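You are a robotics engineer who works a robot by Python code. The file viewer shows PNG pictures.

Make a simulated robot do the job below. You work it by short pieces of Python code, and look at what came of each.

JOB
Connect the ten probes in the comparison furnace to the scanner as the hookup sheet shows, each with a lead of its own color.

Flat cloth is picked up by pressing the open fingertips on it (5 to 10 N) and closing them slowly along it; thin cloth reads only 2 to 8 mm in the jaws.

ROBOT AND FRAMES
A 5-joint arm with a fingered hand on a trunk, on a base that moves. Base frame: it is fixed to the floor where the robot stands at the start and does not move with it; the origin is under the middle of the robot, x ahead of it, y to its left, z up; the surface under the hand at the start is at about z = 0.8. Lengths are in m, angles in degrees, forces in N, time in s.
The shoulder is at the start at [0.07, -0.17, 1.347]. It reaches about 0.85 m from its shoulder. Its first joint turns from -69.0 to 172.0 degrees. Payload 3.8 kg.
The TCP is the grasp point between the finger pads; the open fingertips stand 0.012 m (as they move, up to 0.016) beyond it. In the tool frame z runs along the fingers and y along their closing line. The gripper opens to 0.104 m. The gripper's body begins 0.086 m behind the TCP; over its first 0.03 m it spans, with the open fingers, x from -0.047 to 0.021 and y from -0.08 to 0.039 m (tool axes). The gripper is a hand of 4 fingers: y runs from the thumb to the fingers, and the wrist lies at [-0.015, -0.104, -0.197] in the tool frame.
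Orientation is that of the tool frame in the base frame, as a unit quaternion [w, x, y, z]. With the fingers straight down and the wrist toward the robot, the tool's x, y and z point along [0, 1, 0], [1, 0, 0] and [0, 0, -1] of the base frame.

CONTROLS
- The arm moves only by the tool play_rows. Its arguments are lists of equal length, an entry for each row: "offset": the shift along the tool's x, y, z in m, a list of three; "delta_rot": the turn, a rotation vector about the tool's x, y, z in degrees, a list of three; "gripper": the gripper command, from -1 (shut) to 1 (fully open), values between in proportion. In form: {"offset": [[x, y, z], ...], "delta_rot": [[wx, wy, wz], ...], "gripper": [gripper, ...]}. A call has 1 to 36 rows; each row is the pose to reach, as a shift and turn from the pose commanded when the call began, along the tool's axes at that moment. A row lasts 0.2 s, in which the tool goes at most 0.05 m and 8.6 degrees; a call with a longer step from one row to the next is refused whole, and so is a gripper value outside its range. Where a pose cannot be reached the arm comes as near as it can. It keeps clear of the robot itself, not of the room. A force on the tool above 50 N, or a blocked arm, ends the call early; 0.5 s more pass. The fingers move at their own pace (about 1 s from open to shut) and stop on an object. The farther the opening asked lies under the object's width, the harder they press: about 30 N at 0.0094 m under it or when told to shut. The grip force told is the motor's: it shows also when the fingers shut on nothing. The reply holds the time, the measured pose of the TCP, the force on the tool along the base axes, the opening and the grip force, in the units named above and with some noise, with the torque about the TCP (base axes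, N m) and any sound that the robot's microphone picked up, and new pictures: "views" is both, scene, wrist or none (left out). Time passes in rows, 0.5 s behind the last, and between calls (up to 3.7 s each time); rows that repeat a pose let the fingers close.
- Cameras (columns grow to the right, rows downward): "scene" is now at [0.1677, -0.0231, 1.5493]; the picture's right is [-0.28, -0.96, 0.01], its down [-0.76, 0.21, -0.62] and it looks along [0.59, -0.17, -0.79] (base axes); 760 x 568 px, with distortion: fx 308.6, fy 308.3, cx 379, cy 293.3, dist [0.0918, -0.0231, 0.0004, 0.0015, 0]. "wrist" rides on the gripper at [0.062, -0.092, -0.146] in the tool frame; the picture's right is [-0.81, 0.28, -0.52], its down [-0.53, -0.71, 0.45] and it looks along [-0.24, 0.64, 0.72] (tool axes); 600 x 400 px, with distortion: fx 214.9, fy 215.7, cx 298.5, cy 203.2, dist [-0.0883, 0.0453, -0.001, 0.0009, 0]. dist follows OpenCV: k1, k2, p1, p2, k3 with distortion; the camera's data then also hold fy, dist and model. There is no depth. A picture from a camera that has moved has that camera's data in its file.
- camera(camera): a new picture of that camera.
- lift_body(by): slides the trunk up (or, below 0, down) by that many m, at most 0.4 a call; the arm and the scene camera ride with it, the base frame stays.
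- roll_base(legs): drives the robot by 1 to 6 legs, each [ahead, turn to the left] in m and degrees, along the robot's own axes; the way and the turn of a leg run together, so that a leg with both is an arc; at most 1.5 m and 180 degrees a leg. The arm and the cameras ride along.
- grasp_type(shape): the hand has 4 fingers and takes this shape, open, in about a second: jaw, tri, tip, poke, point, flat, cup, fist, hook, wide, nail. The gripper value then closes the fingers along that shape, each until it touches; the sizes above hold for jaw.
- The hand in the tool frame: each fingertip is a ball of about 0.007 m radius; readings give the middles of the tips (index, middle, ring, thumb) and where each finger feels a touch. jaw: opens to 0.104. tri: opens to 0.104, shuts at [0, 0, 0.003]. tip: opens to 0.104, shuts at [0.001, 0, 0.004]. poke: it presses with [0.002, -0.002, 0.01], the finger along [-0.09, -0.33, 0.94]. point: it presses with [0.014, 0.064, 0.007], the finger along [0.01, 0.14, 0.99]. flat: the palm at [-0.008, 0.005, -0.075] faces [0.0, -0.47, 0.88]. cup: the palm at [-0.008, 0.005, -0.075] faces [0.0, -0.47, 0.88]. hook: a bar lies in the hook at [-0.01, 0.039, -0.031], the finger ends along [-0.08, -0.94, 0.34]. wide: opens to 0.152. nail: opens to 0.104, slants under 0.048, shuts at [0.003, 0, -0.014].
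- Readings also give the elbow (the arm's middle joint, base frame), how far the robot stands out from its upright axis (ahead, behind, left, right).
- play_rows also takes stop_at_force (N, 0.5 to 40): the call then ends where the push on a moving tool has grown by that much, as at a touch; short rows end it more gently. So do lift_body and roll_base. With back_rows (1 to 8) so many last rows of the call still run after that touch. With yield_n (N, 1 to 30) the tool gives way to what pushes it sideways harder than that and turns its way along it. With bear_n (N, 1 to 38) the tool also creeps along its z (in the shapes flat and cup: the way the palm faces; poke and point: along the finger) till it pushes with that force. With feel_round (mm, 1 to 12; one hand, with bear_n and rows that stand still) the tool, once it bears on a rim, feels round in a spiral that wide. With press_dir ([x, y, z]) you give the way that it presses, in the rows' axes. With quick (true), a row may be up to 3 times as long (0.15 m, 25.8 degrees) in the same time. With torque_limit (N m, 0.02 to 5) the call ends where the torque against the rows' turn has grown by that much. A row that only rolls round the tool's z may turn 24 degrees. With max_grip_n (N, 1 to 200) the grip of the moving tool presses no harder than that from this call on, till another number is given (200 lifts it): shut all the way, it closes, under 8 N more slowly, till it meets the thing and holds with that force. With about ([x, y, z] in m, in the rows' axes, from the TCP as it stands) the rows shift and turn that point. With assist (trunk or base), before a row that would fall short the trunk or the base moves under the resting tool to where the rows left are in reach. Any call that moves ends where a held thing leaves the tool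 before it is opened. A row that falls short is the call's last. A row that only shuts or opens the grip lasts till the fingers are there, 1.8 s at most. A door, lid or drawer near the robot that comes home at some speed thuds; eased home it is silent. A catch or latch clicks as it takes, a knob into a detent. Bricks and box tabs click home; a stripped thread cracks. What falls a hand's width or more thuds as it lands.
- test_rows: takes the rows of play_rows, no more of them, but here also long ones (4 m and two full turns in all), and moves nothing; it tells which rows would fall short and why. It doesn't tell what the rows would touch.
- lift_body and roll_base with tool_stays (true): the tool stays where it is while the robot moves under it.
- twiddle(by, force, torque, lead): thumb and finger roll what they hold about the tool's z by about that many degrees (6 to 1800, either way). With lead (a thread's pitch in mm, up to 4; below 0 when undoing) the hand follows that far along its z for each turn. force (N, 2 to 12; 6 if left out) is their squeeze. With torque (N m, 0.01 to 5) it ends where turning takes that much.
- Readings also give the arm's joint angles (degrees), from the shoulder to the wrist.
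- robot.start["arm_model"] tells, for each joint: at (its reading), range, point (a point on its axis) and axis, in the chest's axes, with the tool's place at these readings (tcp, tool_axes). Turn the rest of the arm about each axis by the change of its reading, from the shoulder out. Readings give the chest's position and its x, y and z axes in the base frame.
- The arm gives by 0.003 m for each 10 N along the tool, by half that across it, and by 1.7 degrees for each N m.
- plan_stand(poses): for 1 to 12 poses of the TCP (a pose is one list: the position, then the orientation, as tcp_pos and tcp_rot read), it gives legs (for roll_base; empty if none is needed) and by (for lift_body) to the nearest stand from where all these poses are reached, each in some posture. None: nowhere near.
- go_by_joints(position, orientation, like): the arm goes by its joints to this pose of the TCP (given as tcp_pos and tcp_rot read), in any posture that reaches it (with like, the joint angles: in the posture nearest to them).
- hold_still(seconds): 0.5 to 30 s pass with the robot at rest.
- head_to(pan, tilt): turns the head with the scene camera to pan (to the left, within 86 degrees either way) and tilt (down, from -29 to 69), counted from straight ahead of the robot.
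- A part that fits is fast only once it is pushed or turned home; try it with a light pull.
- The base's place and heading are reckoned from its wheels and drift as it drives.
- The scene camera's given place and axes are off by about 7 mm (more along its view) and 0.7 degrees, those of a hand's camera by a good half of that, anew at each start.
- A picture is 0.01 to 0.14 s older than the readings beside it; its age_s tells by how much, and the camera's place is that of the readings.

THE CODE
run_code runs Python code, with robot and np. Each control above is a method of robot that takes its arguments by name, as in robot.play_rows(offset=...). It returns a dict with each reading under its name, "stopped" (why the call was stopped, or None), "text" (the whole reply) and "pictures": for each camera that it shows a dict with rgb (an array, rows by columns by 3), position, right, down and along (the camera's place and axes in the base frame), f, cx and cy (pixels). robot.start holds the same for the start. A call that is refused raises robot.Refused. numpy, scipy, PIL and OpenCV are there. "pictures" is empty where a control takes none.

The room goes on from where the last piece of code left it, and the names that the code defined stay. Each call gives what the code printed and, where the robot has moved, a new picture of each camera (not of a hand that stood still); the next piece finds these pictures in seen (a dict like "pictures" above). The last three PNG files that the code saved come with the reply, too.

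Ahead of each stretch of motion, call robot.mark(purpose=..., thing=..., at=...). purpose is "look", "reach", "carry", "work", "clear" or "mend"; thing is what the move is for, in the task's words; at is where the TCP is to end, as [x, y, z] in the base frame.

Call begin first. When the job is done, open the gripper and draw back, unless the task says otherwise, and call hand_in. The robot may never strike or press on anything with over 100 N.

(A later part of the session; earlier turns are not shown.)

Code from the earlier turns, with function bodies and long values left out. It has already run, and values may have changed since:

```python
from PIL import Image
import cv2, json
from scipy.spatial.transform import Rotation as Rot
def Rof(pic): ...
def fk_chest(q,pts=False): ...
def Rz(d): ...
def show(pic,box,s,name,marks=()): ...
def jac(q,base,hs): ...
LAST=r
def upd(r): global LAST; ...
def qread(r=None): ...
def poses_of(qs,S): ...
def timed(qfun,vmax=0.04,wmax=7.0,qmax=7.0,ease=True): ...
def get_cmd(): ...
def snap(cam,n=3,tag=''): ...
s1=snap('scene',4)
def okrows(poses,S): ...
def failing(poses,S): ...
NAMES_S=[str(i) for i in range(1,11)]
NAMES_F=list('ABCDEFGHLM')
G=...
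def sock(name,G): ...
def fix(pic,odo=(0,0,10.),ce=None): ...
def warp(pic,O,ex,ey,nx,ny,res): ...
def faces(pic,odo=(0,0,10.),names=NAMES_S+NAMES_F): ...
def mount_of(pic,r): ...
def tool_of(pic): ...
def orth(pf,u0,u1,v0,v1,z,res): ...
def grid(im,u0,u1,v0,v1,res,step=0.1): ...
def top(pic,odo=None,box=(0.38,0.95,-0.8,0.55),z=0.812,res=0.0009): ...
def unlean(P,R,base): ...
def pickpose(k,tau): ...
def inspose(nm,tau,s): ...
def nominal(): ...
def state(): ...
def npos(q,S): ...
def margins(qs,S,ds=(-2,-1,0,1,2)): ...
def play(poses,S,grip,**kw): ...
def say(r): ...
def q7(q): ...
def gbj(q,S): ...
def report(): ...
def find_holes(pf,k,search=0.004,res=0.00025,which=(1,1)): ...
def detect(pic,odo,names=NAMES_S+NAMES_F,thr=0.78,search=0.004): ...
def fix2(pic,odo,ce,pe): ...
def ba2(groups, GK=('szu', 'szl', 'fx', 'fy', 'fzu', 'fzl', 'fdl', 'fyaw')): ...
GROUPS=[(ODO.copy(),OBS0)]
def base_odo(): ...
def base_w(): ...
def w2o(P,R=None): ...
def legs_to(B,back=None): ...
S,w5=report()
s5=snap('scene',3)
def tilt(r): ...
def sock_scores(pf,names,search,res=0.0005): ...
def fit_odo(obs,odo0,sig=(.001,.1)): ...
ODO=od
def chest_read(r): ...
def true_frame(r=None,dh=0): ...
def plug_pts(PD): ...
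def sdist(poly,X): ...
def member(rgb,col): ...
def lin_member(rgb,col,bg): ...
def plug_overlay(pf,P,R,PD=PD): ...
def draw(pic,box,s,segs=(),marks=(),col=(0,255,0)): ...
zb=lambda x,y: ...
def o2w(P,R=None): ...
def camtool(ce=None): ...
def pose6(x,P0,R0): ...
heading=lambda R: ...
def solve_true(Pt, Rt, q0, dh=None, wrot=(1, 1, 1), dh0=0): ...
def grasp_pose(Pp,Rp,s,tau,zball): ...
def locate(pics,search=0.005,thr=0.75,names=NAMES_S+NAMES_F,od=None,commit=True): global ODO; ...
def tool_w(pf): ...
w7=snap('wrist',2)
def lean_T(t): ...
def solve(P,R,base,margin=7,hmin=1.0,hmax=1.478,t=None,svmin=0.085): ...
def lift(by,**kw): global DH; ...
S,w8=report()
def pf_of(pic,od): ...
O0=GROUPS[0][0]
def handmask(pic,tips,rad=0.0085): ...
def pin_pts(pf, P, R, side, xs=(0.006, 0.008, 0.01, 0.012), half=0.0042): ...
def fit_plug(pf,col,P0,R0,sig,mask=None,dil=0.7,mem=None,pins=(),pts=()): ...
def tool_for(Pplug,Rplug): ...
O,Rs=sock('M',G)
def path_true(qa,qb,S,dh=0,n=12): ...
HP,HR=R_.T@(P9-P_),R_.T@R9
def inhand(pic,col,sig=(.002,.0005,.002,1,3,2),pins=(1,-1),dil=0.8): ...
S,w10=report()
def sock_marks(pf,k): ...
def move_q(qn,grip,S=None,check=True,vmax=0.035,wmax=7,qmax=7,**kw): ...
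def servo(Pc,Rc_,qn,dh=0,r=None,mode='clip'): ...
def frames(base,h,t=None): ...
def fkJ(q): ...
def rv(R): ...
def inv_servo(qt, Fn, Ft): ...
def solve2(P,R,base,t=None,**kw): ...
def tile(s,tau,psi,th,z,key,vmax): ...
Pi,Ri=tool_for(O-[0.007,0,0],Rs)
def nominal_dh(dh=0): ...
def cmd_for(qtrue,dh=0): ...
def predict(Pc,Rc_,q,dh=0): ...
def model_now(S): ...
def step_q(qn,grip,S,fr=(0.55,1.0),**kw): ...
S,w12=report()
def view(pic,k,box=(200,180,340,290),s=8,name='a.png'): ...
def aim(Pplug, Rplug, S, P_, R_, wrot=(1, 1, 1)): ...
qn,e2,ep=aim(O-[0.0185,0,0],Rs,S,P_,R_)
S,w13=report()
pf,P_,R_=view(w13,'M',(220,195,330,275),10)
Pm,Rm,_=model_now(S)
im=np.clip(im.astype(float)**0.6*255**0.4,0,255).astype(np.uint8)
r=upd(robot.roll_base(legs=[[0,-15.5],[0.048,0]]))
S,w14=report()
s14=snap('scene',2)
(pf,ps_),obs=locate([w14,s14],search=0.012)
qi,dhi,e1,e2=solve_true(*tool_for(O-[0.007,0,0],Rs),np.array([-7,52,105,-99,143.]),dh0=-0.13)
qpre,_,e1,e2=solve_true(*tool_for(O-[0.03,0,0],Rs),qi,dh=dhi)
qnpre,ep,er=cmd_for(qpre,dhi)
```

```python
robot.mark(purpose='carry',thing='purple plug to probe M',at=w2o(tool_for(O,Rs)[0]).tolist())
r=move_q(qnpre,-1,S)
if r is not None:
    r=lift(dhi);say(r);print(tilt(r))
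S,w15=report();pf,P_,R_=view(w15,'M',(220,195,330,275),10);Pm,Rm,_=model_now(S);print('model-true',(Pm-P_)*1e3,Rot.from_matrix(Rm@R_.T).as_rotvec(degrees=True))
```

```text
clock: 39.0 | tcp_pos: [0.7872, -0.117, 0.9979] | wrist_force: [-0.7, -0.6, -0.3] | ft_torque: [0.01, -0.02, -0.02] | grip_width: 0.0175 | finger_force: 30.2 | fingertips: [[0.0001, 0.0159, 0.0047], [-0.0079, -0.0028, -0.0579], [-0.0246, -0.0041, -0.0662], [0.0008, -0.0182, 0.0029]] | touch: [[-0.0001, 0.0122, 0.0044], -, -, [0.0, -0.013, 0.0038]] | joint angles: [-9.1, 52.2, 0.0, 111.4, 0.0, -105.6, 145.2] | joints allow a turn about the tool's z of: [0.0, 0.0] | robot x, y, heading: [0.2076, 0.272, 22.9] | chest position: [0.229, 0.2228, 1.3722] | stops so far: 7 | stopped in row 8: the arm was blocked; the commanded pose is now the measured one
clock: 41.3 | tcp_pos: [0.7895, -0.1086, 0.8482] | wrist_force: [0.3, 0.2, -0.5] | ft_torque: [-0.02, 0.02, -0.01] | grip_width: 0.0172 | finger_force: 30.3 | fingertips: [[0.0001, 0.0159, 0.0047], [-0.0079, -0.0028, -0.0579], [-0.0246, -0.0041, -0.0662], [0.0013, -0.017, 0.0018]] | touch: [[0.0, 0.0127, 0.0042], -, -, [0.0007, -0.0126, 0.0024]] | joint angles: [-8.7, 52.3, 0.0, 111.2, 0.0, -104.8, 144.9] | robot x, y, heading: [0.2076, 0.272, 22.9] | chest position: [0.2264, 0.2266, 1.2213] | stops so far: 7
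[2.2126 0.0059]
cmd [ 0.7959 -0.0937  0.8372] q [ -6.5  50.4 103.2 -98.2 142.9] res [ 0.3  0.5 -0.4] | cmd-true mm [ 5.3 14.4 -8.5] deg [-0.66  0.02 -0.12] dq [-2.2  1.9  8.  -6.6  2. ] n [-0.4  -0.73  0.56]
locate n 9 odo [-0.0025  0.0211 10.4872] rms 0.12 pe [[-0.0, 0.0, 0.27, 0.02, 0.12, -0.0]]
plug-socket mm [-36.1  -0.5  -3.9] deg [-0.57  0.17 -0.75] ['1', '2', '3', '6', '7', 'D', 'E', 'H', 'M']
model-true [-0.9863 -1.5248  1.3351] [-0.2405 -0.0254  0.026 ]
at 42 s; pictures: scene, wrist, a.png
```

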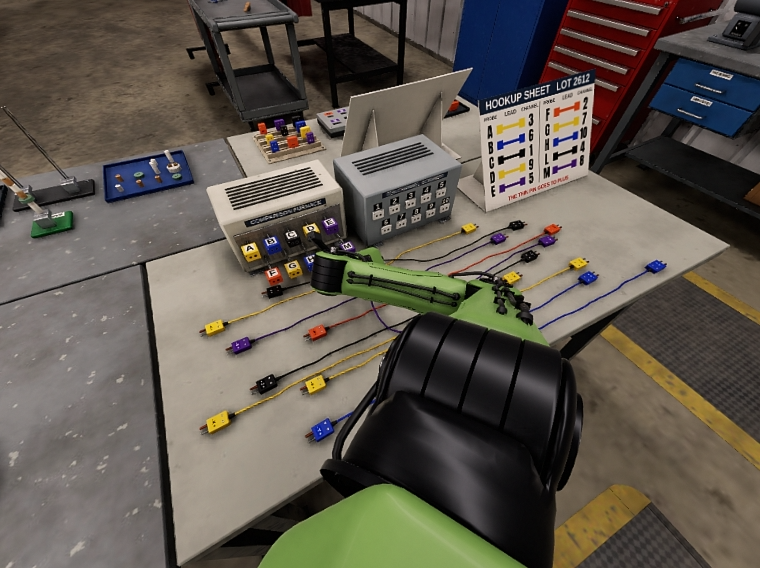

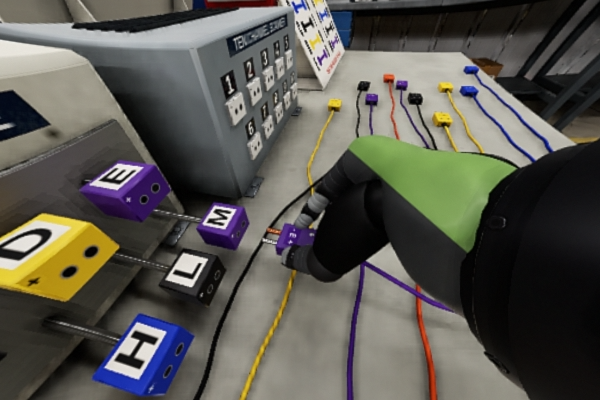

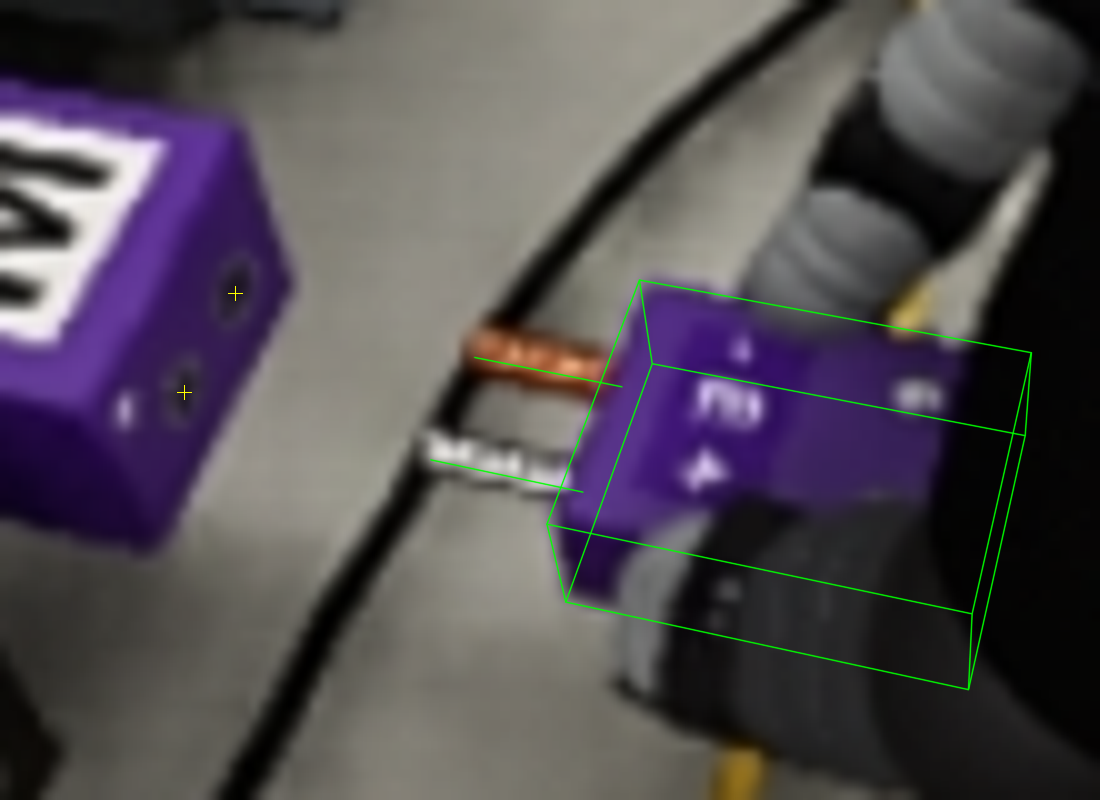

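```python
def inhand(pic,col,sig=(.001,.0006,.0006,2,2,1.5),pins=(1,-1),dil=0.8,mem=None,mask=None):
    global PD_SHIFT
    ct=dict(camtool(),rgb=pic['rgb']);hm=handmask(pic,LAST['fingertips']) if mask is None else mask
    piv=HR.T@(np.array([0,0,0.004])-HP)
    old=globals()['pose6']
    globals()['pose6']=lambda x,P0,R0:(lambda R:(P0+R0@(x[:3]+piv)-R@piv,R))(R0@Rot.from_rotvec(np.radians(x[3:6])).as_matrix())
    try: P,R,x,sd,rms=fit_plug(ct,col,HP,HR,sig,hm,dil=dil,pins=pins,mem=mem)
    finally: globals()['pose6']=old
    print('inhand change mm',(x[:3]*1e3).round(1),'deg',x[3:].round(1),'rms %.2f'%rms,'pin tips moved',(HR.T@(P+R[:,0]*0.015-HP-HR[:,0]*0.015)*1e3).round(1));return P,R,ct
for pic in (w12,w14,w15): P1,R1,ct=inhand(pic,'p')
HP,HR=P1,R1
qn,e2,ep=aim(O-[0.018,0,0],Rs,S,P_,R_);print(qn,e2,ep)
r=step_q(qn,-1,S,fr=(0.4,0.8,1.0))
S,w16=report();pf,P_,R_=view(w16,'M',(220,195,330,275),10);Pm,Rm,_=model_now(S);print('model-true',(Pm-P_)*1e3,Rot.from_matrix(Rm@R_.T).as_rotvec(degrees=True))
```

```text
inhand change mm [-0.4  0.5 -0.3] deg [ 0.5 -2.2 -0.8] rms 0.09 pin tips moved [-0.3  0.1  0.8]
inhand change mm [-0.3  0.4 -0.1] deg [-0.9 -0.5 -0.8] rms 0.08 pin tips moved [-0.3 -0.   0.2]
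inhand change mm [-0.3 -0.4  0.1] deg [ 3.6 -1.  -0.6] rms 0.08 pin tips moved [-0.3 -0.6  0.6]
[ -2.5731  50.0221  99.4878 -96.7223 137.0891] [ 2.0802 -0.786   0.4704] 0.020124777532554334
clock: 42.5 | tcp_pos: [0.8086, -0.1117, 0.8512] | wrist_force: [-0.6, -0.4, 0.5] | ft_torque: [-0.03, -0.03, 0.0] | grip_width: 0.0167 | finger_force: 29.9 | fingertips: [[0.0001, 0.0159, 0.0047], [-0.0079, -0.0028, -0.0579], [-0.0246, -0.0041, -0.0662], [0.0013, -0.017, 0.0018]] | touch: [[0.0, 0.0129, 0.0035], -, -, [0.0007, -0.0124, 0.0014]] | joint angles: [-4.9, 51.7, 0.0, 107.6, 0.0, -103.3, 139.1] | joints allow a turn about the tool's z of: [0.0, 0.0] | robot x, y, heading: [0.2076, 0.272, 22.9] | chest position: [0.2267, 0.2264, 1.2212] | stops so far: 7
cmd [ 0.8158 -0.0969  0.8419] q [ -2.5  50.   99.4 -96.7 137. ] res [-0. -0.  0.] | cmd-true mm [ 6.3 14.5 -7.6] deg [-0.73 -0.02 -0.02] dq [-2.4  1.7  8.2 -6.6  2.1] n [-0.46 -0.71  0.53]
locate n 7 odo [-0.0023  0.0197 10.5563] rms 0.11 pe [[0.0, -0.0, -0.55, 0.07, 0.13, 0.0]]
plug-socket mm [-17.3  -0.5  -1.3] deg [2.08 0.89 0.64] ['1', '2', '3', '6', 'D', 'E', 'H']
model-true [-1.1897 -1.5567  2.8013] [-0.3357 -0.1083  0.1462]
at 43 s; pictures: scene, wrist, a.png
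```

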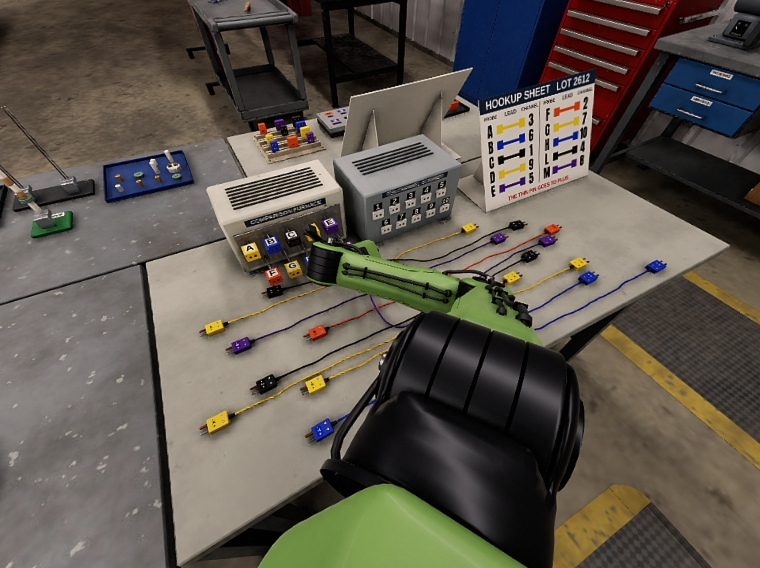

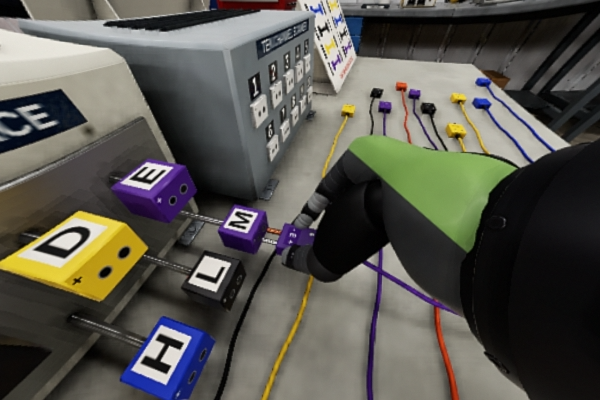

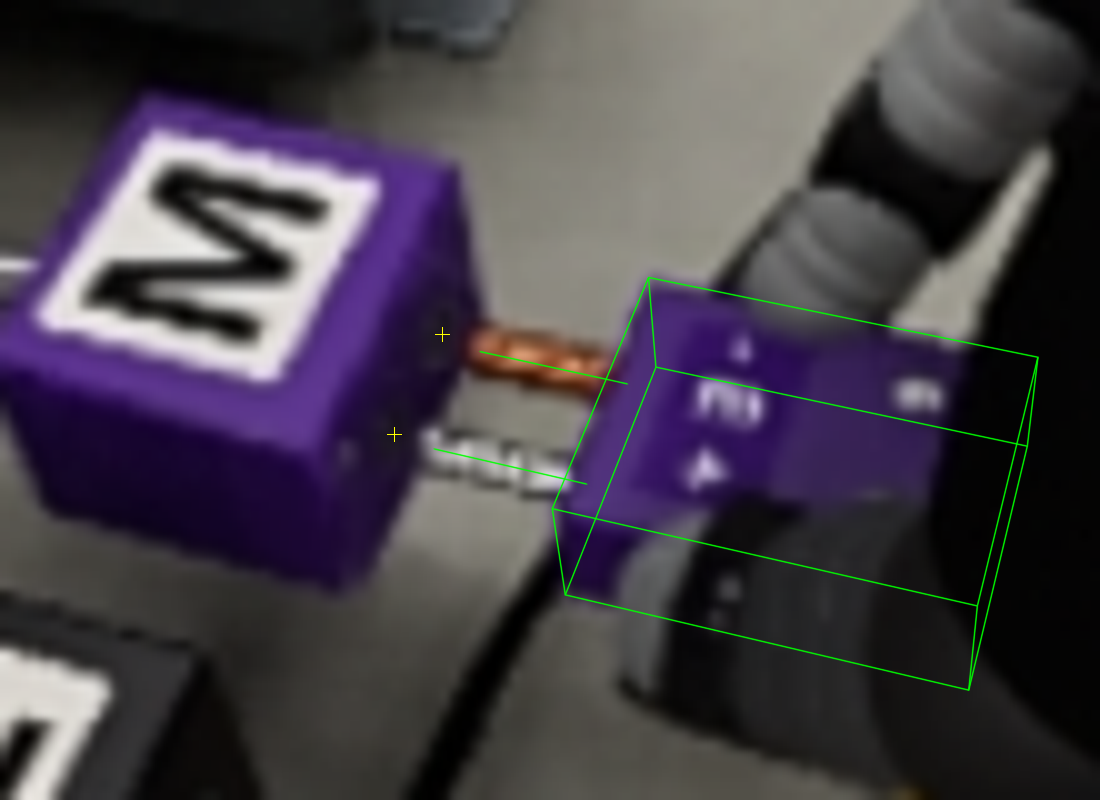

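```python
def obs_of(pic,od):
    _,o=locate([pic],od=np.array(od,float),commit=False,thr=0.7);return o
import io,contextlib
with contextlib.redirect_stdout(io.StringIO()):
    g1=sum([obs_of(x,[0.0005,0.017,11.0]) for x in (s5,w5,w7,w8,w10,w12,w13)],[]);g2=sum([obs_of(x,[-0.001,0.02,10.53]) for x in (s14,w14,w15,w16)],[])
GROUPS=[GROUPS[0],(np.array([0.0005,0.017,11.0]),g1),(ODO.copy(),g2)]
ods=ba2(GROUPS,GK=('szu','szl','fx','fy','fzu','fzl','fdl','fyaw','soff','foff'));print(ods)
pf,P_,R_=view(w16,'M',(220,195,330,275),10)
print([(k,round(c,2),round(float(dx)*1e3,2),round(float(dy)*1e3,2)) for k in NAMES_S+NAMES_F for d in [find_holes(pf,k)] if d for uv,c,dx,dy in [d]])
ims=[]
for pic in (w12,w15,w16):
    with contextlib.redirect_stdout(io.StringIO()): (pfx,),_=locate([pic],od=ods[1 if pic is w12 else 2].copy(),commit=False)
    row=[]
    for k in 'DEHLM':
        O_,R=sock(k,G);im=warp(pfx,O_,-R[:,1],-R[:,2],240,180,0.00015).astype(float);im=np.clip(im*2.2,0,255).astype(np.uint8)
        for sx in (-1,1): cv2.drawMarker(im,(int(round(119.5+sx*G['hs']/2/0.00015)),90),(0,255,0),cv2.MARKER_CROSS,9,1)
        row.append(im)
    ims.append(np.hstack(row))
Image.fromarray(np.vstack(ims)).save('b.png')
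```

```text
{'szu': (0.9057, 0.0016), 'szl': (0.8458, 0.0016), 'fx': (0.888, 0.0002), 'fy': (0.183, 0.0001), 'fzu': (0.9056, 0.0016), 'fzl': (0.8457, 0.0016), 'fdl': (-0.0399, 0.0001), 'fyaw': (-0.0339, 0.0494), 'soff': (-0.0248, 0.0001), 'foff': (-0.0249, 0.0001)} {'wrist': array([-0.0007,  0.0033,  0.0017, -0.2327,  0.193 ,  0.0987]), 'scene': array([-0.0013, -0.0003, -0.0084, -0.0538,  0.7366, -0.3516])} [0.0006 0.0011 0.0013 0.0424 0.074  0.078 ] rms px 0.05654102568033501
pe rms [0.0005 0.0003 0.0005 0.0562 0.0345 0.0434]
[[ 0.0033  0.0121  9.7486]
 [ 0.001   0.0148 11.2034]
 [-0.0012  0.0169 10.7288]]
locate n 7 odo [-0.002   0.0166 10.7503] rms 0.06 pe [[0.0, -0.0, -0.04, 0.03, 0.04, 0.0]]
plug-socket mm [-16.9  -0.9  -0.8] deg [2.03 0.8  0.84] ['1', '2', '3', '6', 'D', 'E', 'H']
[('1', 0.88, -0.09, 0.01), ('2', 0.84, -0.11, 0.1), ('3', 0.76, 0.39, 0.07), ('4', 0.74, -0.77, 0.07), ('5', 0.47, -1.17, -0.26), ('6', 0.82, -0.2, -0.31), ('7', 0.65, 0.59, -0.34), ('8', 0.44, -0.23, -0.19), ('D', 0.84, -0.0, 0.02), ('E', 0.92, 0.03, -0.01), ('H', 0.92, -0.01, -0.02), ('M', 0.48, 0.18, -0.54)]
at 43 s; pictures: a.png, b.png
```

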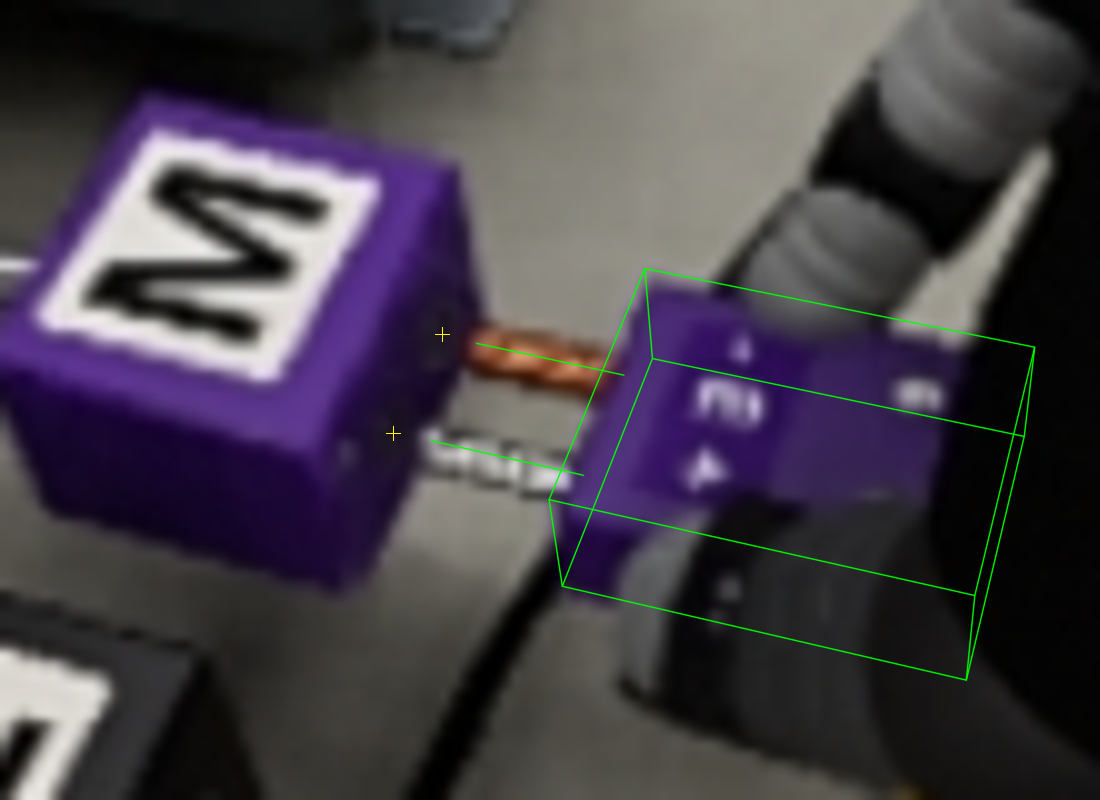

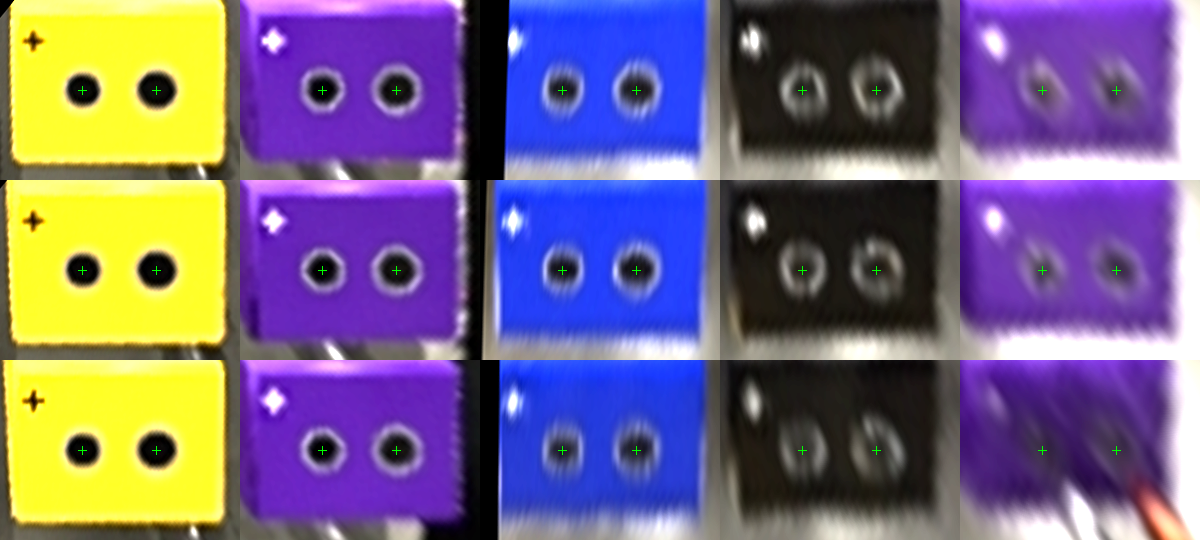

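```python
co=camtool(np.array([-0.0007,0.0028,0.0015,-0.1532,0.0735,-0.0461]));cn=camtool();T=Rof(cn)@Rof(co).T
HP,HR=cn['position']+T@(HP-co['position']),T@HR
O,Rs=sock('M',G);pf,P_,R_=view(w16,'M');S=state()
def line(xs,S,P_,R_,O,Rs,lat=(0,0)):
    return [aim(O+Rs@np.array([x,lat[0],lat[1]]),Rs,S,P_,R_) for x in xs]
L=line([-0.0165,-0.013,-0.009,-0.005,-0.001,0.002],S,P_,R_,O,Rs);print([(a[1].round(1),round(a[2],3)) for a in L])
ps=poses_of([a[0] for a in L],S);print(okrows(ps,S))
robot.mark(purpose='work',thing='purple plug into probe M',at=w2o(tool_for(O,Rs)[0]).tolist())
r=play(ps,S,-1,stop_at_force=8);say(r);print('force world',Rz(ODO[2])@r['wrist_force'])
S,w17=report();pf,P_,R_=view(w17,'M',(220,195,330,275),10)
```

```text
locate n 7 odo [-0.002   0.0166 10.7491] rms 0.06 pe [[0.0, 0.0, -0.03, 0.03, 0.04, -0.0]]
plug-socket mm [-17.3  -0.6  -1.5] deg [2.12 0.81 0.65] ['1', '2', '3', '6', 'D', 'E', 'H']
[(array([ 2.2, -0.8,  0.5]), np.float64(0.02)), (array([ 2.3, -0.8,  0.5]), np.float64(0.02)), (array([ 2.4, -0.9,  0.5]), np.float64(0.02)), (array([ 2.6, -0.9,  0.5]), np.float64(0.02)), (array([ 2.7, -0.9,  0.6]), np.float64(0.02)), (array([ 2.9, -1. ,  0.6]), np.float64(0.02))]
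None
clock: 44.4 | tcp_pos: [0.8164, -0.1149, 0.8494] | wrist_force: [3.0, 1.0, 4.2] | ft_torque: [-0.03, -0.02, 0.06] | grip_width: 0.0167 | finger_force: 29.8 | fingertips: [[0.0001, 0.0159, 0.0047], [-0.0079, -0.0028, -0.0579], [-0.0246, -0.0041, -0.0662], [0.0013, -0.017, 0.0018]] | touch: [[0.0006, 0.0126, 0.004], -, -, [0.0012, -0.0116, 0.0017]] | joint angles: [-3.5, 51.4, 0.0, 105.5, 0.0, -102.1, 137.5] | joints allow a turn about the tool's z of: [0.0, 0.0] | robot x, y, heading: [0.2077, 0.272, 23.0] | chest position: [0.2265, 0.2271, 1.2213] | stops so far: 7 | stopped in row 6: the force on the tool changed by as much as was asked; the commanded pose now lies on the row's line, as far along as the tool got
force world [2.7609 1.542  4.2   ]
cmd [ 0.8226 -0.1002  0.8408] q [ -0.9  49.6  97.3 -95.8 135.4] res [ 0.5  0.7 -0.5] | cmd-true mm [ 4.4 12.  -7.9] deg [-0.52  0.15 -0.14] dq [-2.6  1.8  8.2 -6.3  2.1] n [-0.48 -0.7   0.52]
locate n 6 odo [-0.0021  0.016  10.686 ] rms 0.04 pe [[-0.0, -0.0, -0.25, -0.01, 0.01, -0.0]]
plug-socket mm [-8.6 -1.2 -2.4] deg [2.07 1.23 0.93] ['1', '2', '6', 'D', 'E', 'H']
at 44 s; pictures: scene, wrist, a.png
```

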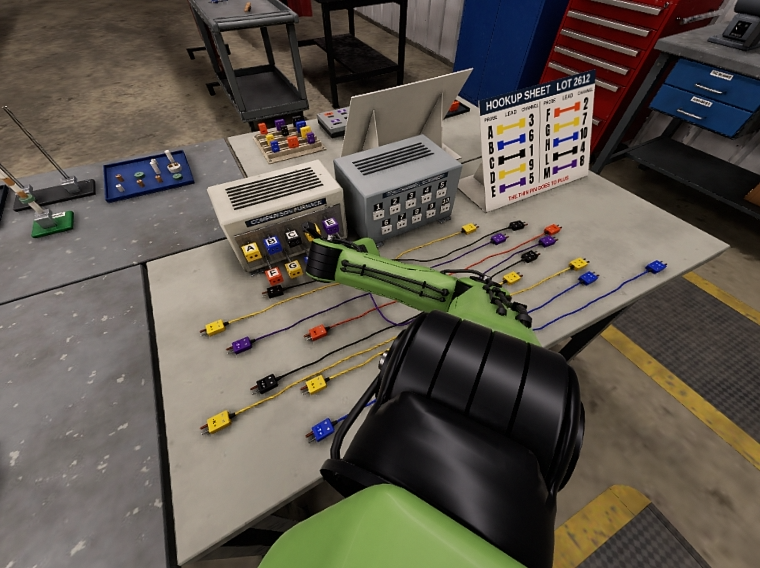

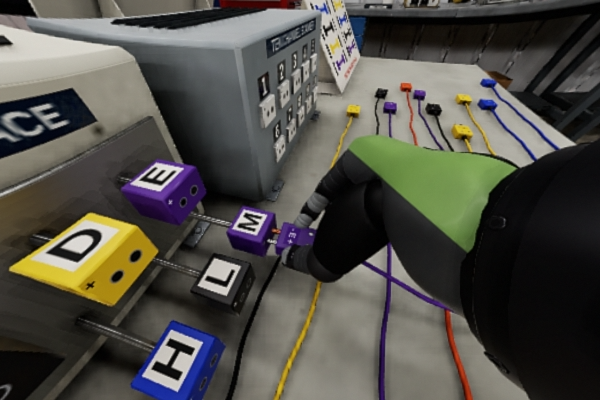

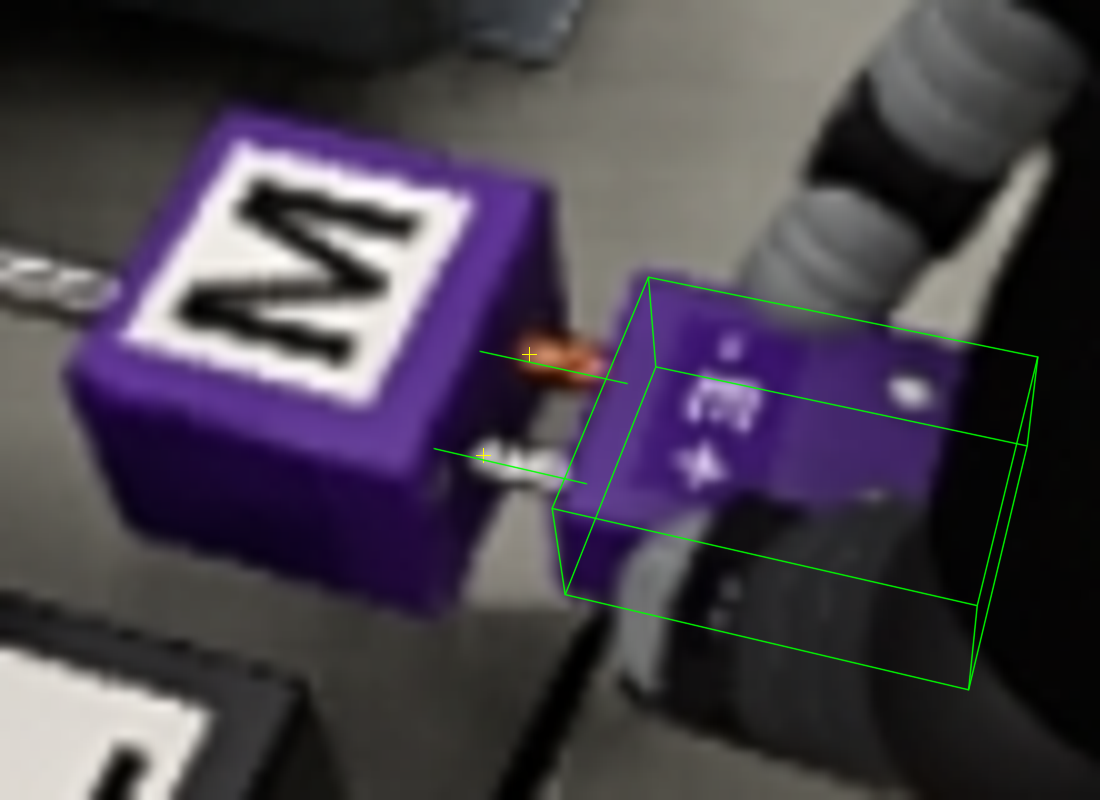

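```python
L=line([-0.007,-0.004,-0.001,0.002,0.004,0.006],S,P_,R_,O,Rs)
ps=poses_of([a[0] for a in L],S);print(okrows(ps,S))
r=play(ps,S,-1,stop_at_force=22);say(r);print('force world',Rz(ODO[2])@r['wrist_force'],tilt(r))
S,w18=report();pf,P_,R_=view(w18,'M',(220,195,330,275),10)
```

```text
None
clock: 46.4 | tcp_pos: [0.8194, -0.1165, 0.8494] | wrist_force: [-4.1, 6.8, 16.8] | ft_torque: [0.08, -0.06, 0.1] | grip_width: 0.0176 | finger_force: 29.6 | fingertips: [[0.0003, 0.0153, 0.0043], [-0.0079, -0.0028, -0.0579], [-0.0246, -0.0041, -0.0662], [0.0, -0.0174, 0.0031]] | touch: [[0.0007, 0.0114, 0.0033], -, -, [-0.0004, -0.013, 0.0018]] | joint angles: [-1.3, 50.4, 0.0, 103.2, 0.0, -102.9, 135.8] | joints allow a turn about the tool's z of: [0.0, 0.0] | robot x, y, heading: [0.2078, 0.272, 23.0] | chest position: [0.2226, 0.2294, 1.2206] | stops so far: 7 | stopped in row 6: the force on the tool changed by as much as was asked; the commanded pose now lies on the row's line, as far along as the tool got
force world [-5.2898  5.9218 16.8   ] [ 2.0339 -0.0805]
cmd [ 0.8273 -0.1026  0.8386] q [  0.9  48.9  95.2 -95.8 134.1] res [ 0.7  1.  -0.7] | cmd-true mm [ 9.6 12.4 -8.9] deg [-0.24 -0.41  0.39] dq [-2.2  1.5  8.  -7.1  1.7] n [-0.51 -0.69  0.51]
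locate n 5 odo [-0.0007  0.018  10.6891] rms 0.06 pe [[0.0, 0.0, 0.03, 0.02, -0.0, -0.0]]
plug-socket mm [-7.3 -2.2 -3.9] deg [ 2.15  2.51 -0.35] ['1', '2', '6', 'D', 'E']
at 46 s; pictures: scene, wrist, a.png
```

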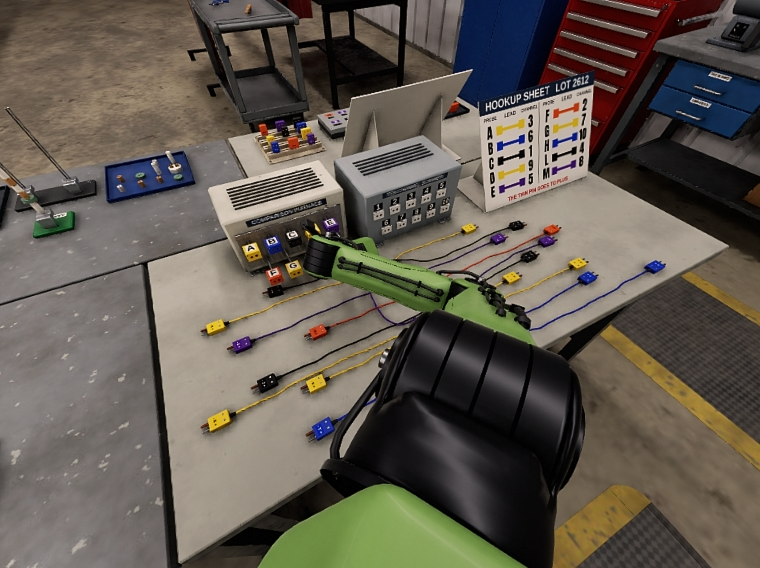

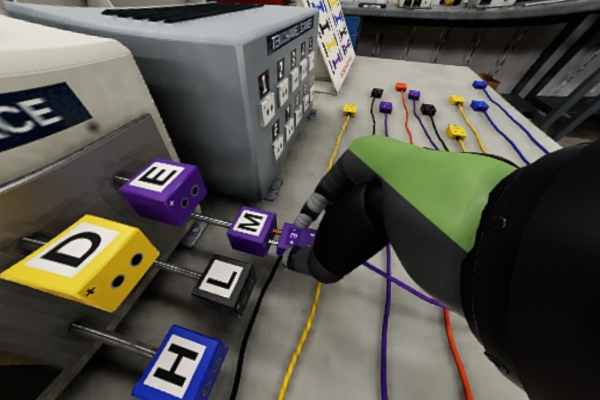

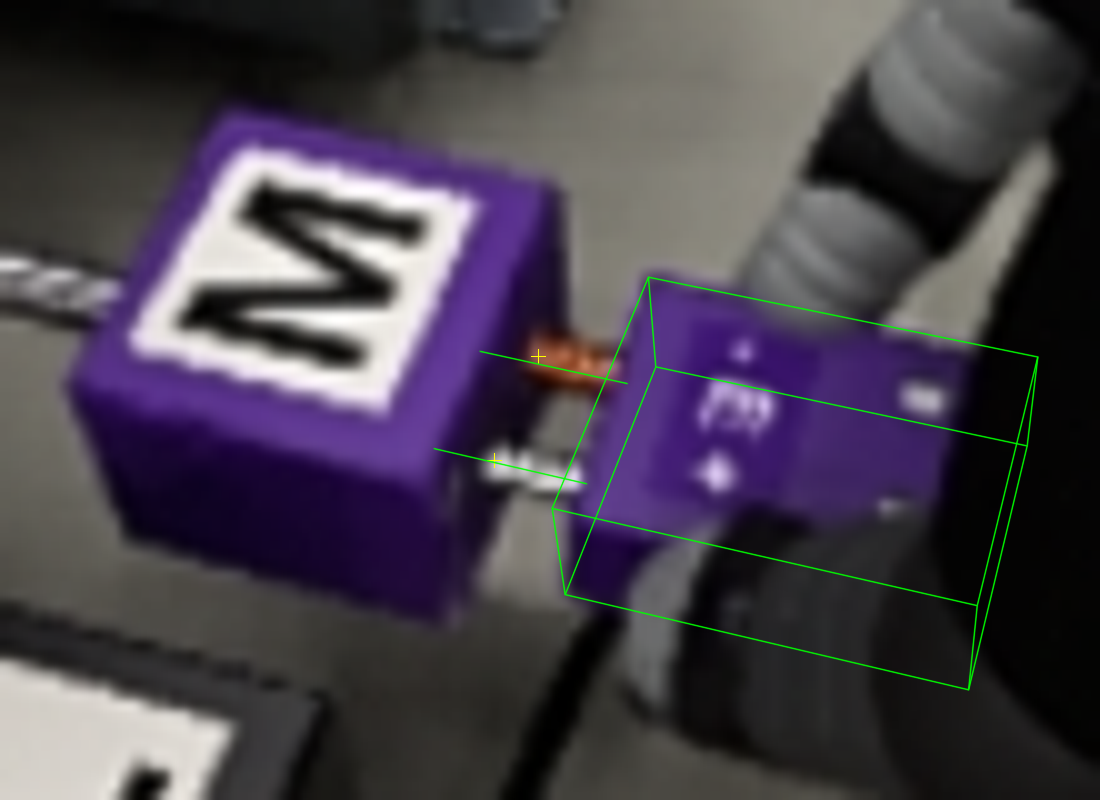

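```python
for (P,R),a_ in zip(ps,L): print(o2w(P),a_[0].round(2))
print('now',o2w(S['P']),S['q'].round(2),'read',qread(),'prev read',qread(w17['read']),qread(w16['read']))
for lab,rr in (('loaded',LAST),('unloaded',w16['read'])):
    P,R,q,_=servo(S['P'],S['R'],S['q'],r=rr,mode='iter');P,R=o2w(P,R);print(lab,((P+R@HP-O)*1e3).round(1),Rot.from_matrix(R@HR).as_rotvec(degrees=True).round(2),q.round(2))
    for (Pc_,Rc_),a_ in list(zip(ps,L))[::5]:
        P,R,q,_=servo(Pc_,Rc_,a_[0],r=rr,mode='iter');P,R=o2w(P,R);print('   row',((P+R@HP-O)*1e3).round(1),Rot.from_matrix(R@HR).as_rotvec(degrees=True).round(2),q.round(2))
for pic in (w16,w17,w18):
    c,Rch=true_frame(pic['read']);p1,R1=fk_chest(qread(pic['read']));P,R=tool_of(pic);print('fk-cam',((c+Rch@p1-P)*1e3).round(1),Rot.from_matrix(Rch@R1@R.T).as_rotvec(degrees=True).round(2),tilt(pic['read']))
J=jac(qread(),base_w(),1.2);print(J[:3]*17.45)
```

```text
[0.8284 0.0749 0.8424] [ -0.49  49.51  97.32 -95.9  135.41]
[0.8315 0.0748 0.8426] [  0.09  49.4   96.65 -95.52 134.96]
[0.8346 0.0751 0.843 ] [  0.67  49.28  96.01 -95.14 134.52]
[0.8377 0.0753 0.8433] [  1.25  49.16  95.38 -94.75 134.07]
[0.8398 0.0754 0.8436] [  1.64  49.08  94.95 -94.49 133.78]
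[0.8419 0.0756 0.8439] [  2.03  49.    94.52 -94.23 133.48]
now [0.8313 0.0707 0.8386] [  0.89  48.89  95.17 -95.77 134.13] read [  -1.3   50.4  103.2 -102.9  135.8] prev read [  -3.5   51.4  105.5 -102.1  137.5] [  -4.9   51.7  107.6 -103.3  139.1]
loaded [-5.2 -1.8 -5.1] [2.35 2.21 0.19] [  -1.39   50.29  102.91 -101.82  135.79]
   row [-8.5  0.1  0.6] [2.17 1.08 0.84] [  -2.79   51.13  104.98 -101.97  137.12]
   row [4.6 1.4 1.6] [2.74 1.07 1.26] [  -0.45   50.59  102.44 -100.38  135.27]
unloaded [-5.3 -3.5 -5.7] [2.27 2.33 0.02] [  -1.89   50.48  103.77 -102.49  136.23]
   row [-8.5 -1.1  0.5] [2.14 1.14 0.76] [  -3.27   51.34  105.92 -102.64  137.56]
   row [ 4.4 -1.5  0.3] [2.6  1.3  0.94] [  -0.95   50.79  103.12 -101.07  135.72]
fk-cam [-0.8 -0.8  1.2] [-0.05  0.06  0.02] [2.2273 0.0213]
fk-cam [-1.5 -2.7  0.8] [-0.12  0.05 -0.01] [2.1946 0.0181]
fk-cam [-0.3 -1.2  0.7] [-0.12 -0.   -0.07] [ 2.0339 -0.0805]
[[ 5.1123  3.4688  0.3514  2.9251  0.4314]
 [ 3.4174 -4.9108  5.4057  2.551  -0.1884]
 [ 5.9579  6.888   3.4814  0.323   0.4757]]
at 46 s; pictures: none, as the robot has not moved
```

```python
def Fw(r=None):
    r=r or LAST;return (Rz(ODO[2])@np.array(r.get('mean force',r['wrist_force']))).round(1)
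ps_line=ps;L_line=L
P1_,R1_=ps_line[0]
r=play([(P1_,R1_)]*3,S,-1);say(r);print('force world',Fw(),tilt(r))
S,w19=report();pf,P_,R_=view(w19,'M',(220,195,330,275),10)
```

```text
clock: 47.1 | tcp_pos: [0.8173, -0.1163, 0.8506] | wrist_force: [3.4, -0.3, 2.3] | mean force: [2.37, -1.34, 4.37] | ft_torque: [-0.03, -0.01, 0.02] | grip_width: 0.0172 | finger_force: 29.6 | fingertips: [[0.0003, 0.0153, 0.0043], [-0.0079, -0.0028, -0.0579], [-0.0246, -0.0041, -0.0662], [0.0, -0.0174, 0.0031]] | touch: [[0.0009, 0.0133, 0.0045], -, -, [-0.0003, -0.0134, 0.0025]] | joint angles: [-3.0, 51.2, 0.0, 105.3, 0.0, -102.4, 137.3] | joints allow a turn about the tool's z of: [0.0, 0.0] | robot x, y, heading: [0.2076, 0.272, 22.9] | chest position: [0.2263, 0.2276, 1.2205] | stops so far: 7
force world [ 2.6 -0.9  4.4] [2.2311 0.0234]
cmd [ 0.8253 -0.098   0.8423] q [ -0.4  49.5  97.3 -95.9 135.3] res [-0.2 -0.2  0.2] | cmd-true mm [ 7.5 14.7 -6.2] deg [-0.66 -0.34  0.16] dq [-2.6  1.7  8.  -6.5  2. ] n [-0.48 -0.71  0.52]
locate n 6 odo [-0.001   0.0158 10.7443] rms 0.03 pe [[-0.0, -0.0, -0.07, 0.02, 0.02, 0.0]]
plug-socket mm [-7.9 -1.2 -2.6] deg [2.32 1.39 0.55] ['1', '2', '6', 'D', 'E', 'H']
at 47 s; pictures: scene, wrist, a.png
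```

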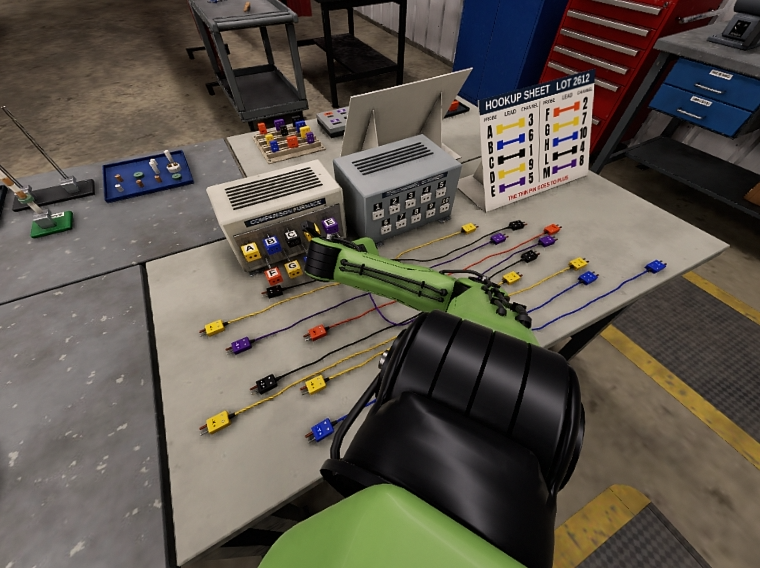

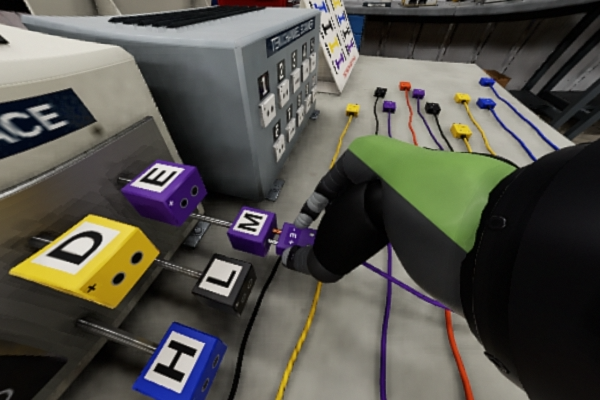

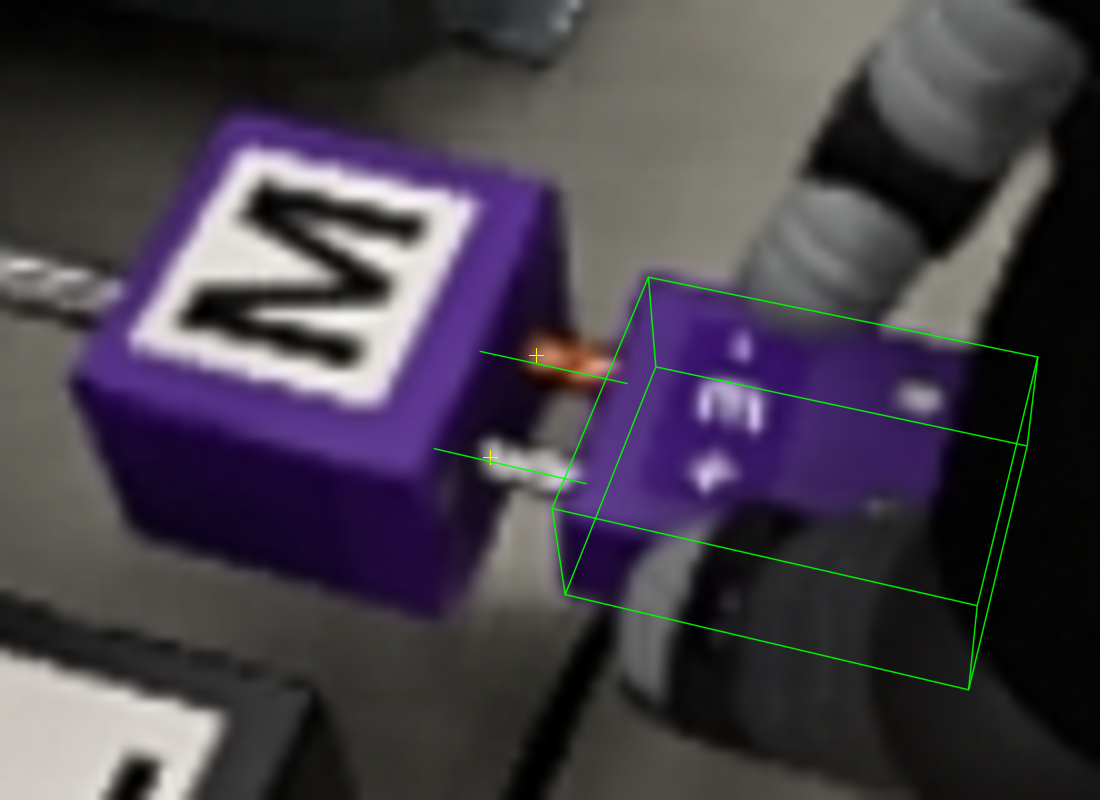

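```python
def nudge(d,S=None,n=3,grip=-1,hold=2,**kw):
    # shift the free (unloaded) place of the plug by d in the world, along the arm's own set of poses
    S=state() if S is None else S
    Pm,Rm,qm=model_now(S);qs=[]
    for t in np.linspace(0,1,n+1)[1:]:
        Pt=Pm+Rm@HP+np.array(d)*t
        q,_,_,_=solve_true(Pt-Rm@HP,Rm,qm,dh=0);c,Rch=true_frame();Rq=o2w(c,Rch@fk_chest(q)[1])[1]
        q,_,_,_=solve_true(Pt-Rq@HP,Rm,q,dh=0);qs.append(cmd_for(q)[0])
    q0_=cmd_for(qm)[0];qs=[q+S['q']-q0_ for q in qs]
    ps=poses_of(qs+[qs[-1]]*hold,S);f=failing(ps,S)
    if f: print('test fails',okrows(ps,S));return None
    r=play(ps,S,grip,**kw);return r
def short(r):
    t=[l for l in r['text'].split('\n') if l.startswith(('stopped','out of','sound','heard','felt','since')) or 'click' in l or 'sound' in l]
    print('t',r['clock'],'F',Fw(r),'now',(Rz(ODO[2])@np.array(r['wrist_force'])).round(1),'T',r['ft_torque'],'tilt',tilt(r).round(2),'w',r['grip_width'],r['finger_force'],qread(r),t)
r=nudge([0.005,0.0015,0.0035],S);short(r)
S,w20=report();pf,P_,R_=view(w20,'M',(220,195,330,275),10)
```

```text
t 48.2 F [-4.3 -1.8 -0.3] now [-2.9 -2.8 -0.2] T [0.03, 0.04, -0.1] tilt [ 2.22 -0.02] w 0.0173 29.9 [  -1.8   50.9  104.7 -103.   136.1] []
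cmd [ 0.8307 -0.0972  0.846 ] q [  0.9  49.3  96.6 -95.9 134.3] res [-0.1 -0.1  0.1] | cmd-true mm [10.3 16.9 -5.8] deg [-0.47 -0.82  0.32] dq [-2.7  1.6  8.1 -7.1  1.8] n [-0.5 -0.7  0.5]
locate n 6 odo [-0.0017  0.0163 10.774 ] rms 0.04 pe [[-0.0, 0.0, -0.55, -0.03, 0.0, -0.0]]
plug-socket mm [-5.8 -1.3  0.1] deg [2.18 1.86 0.51] ['1', '2', '3', 'D', 'E', 'H']
at 48 s; pictures: scene, wrist, a.png
```

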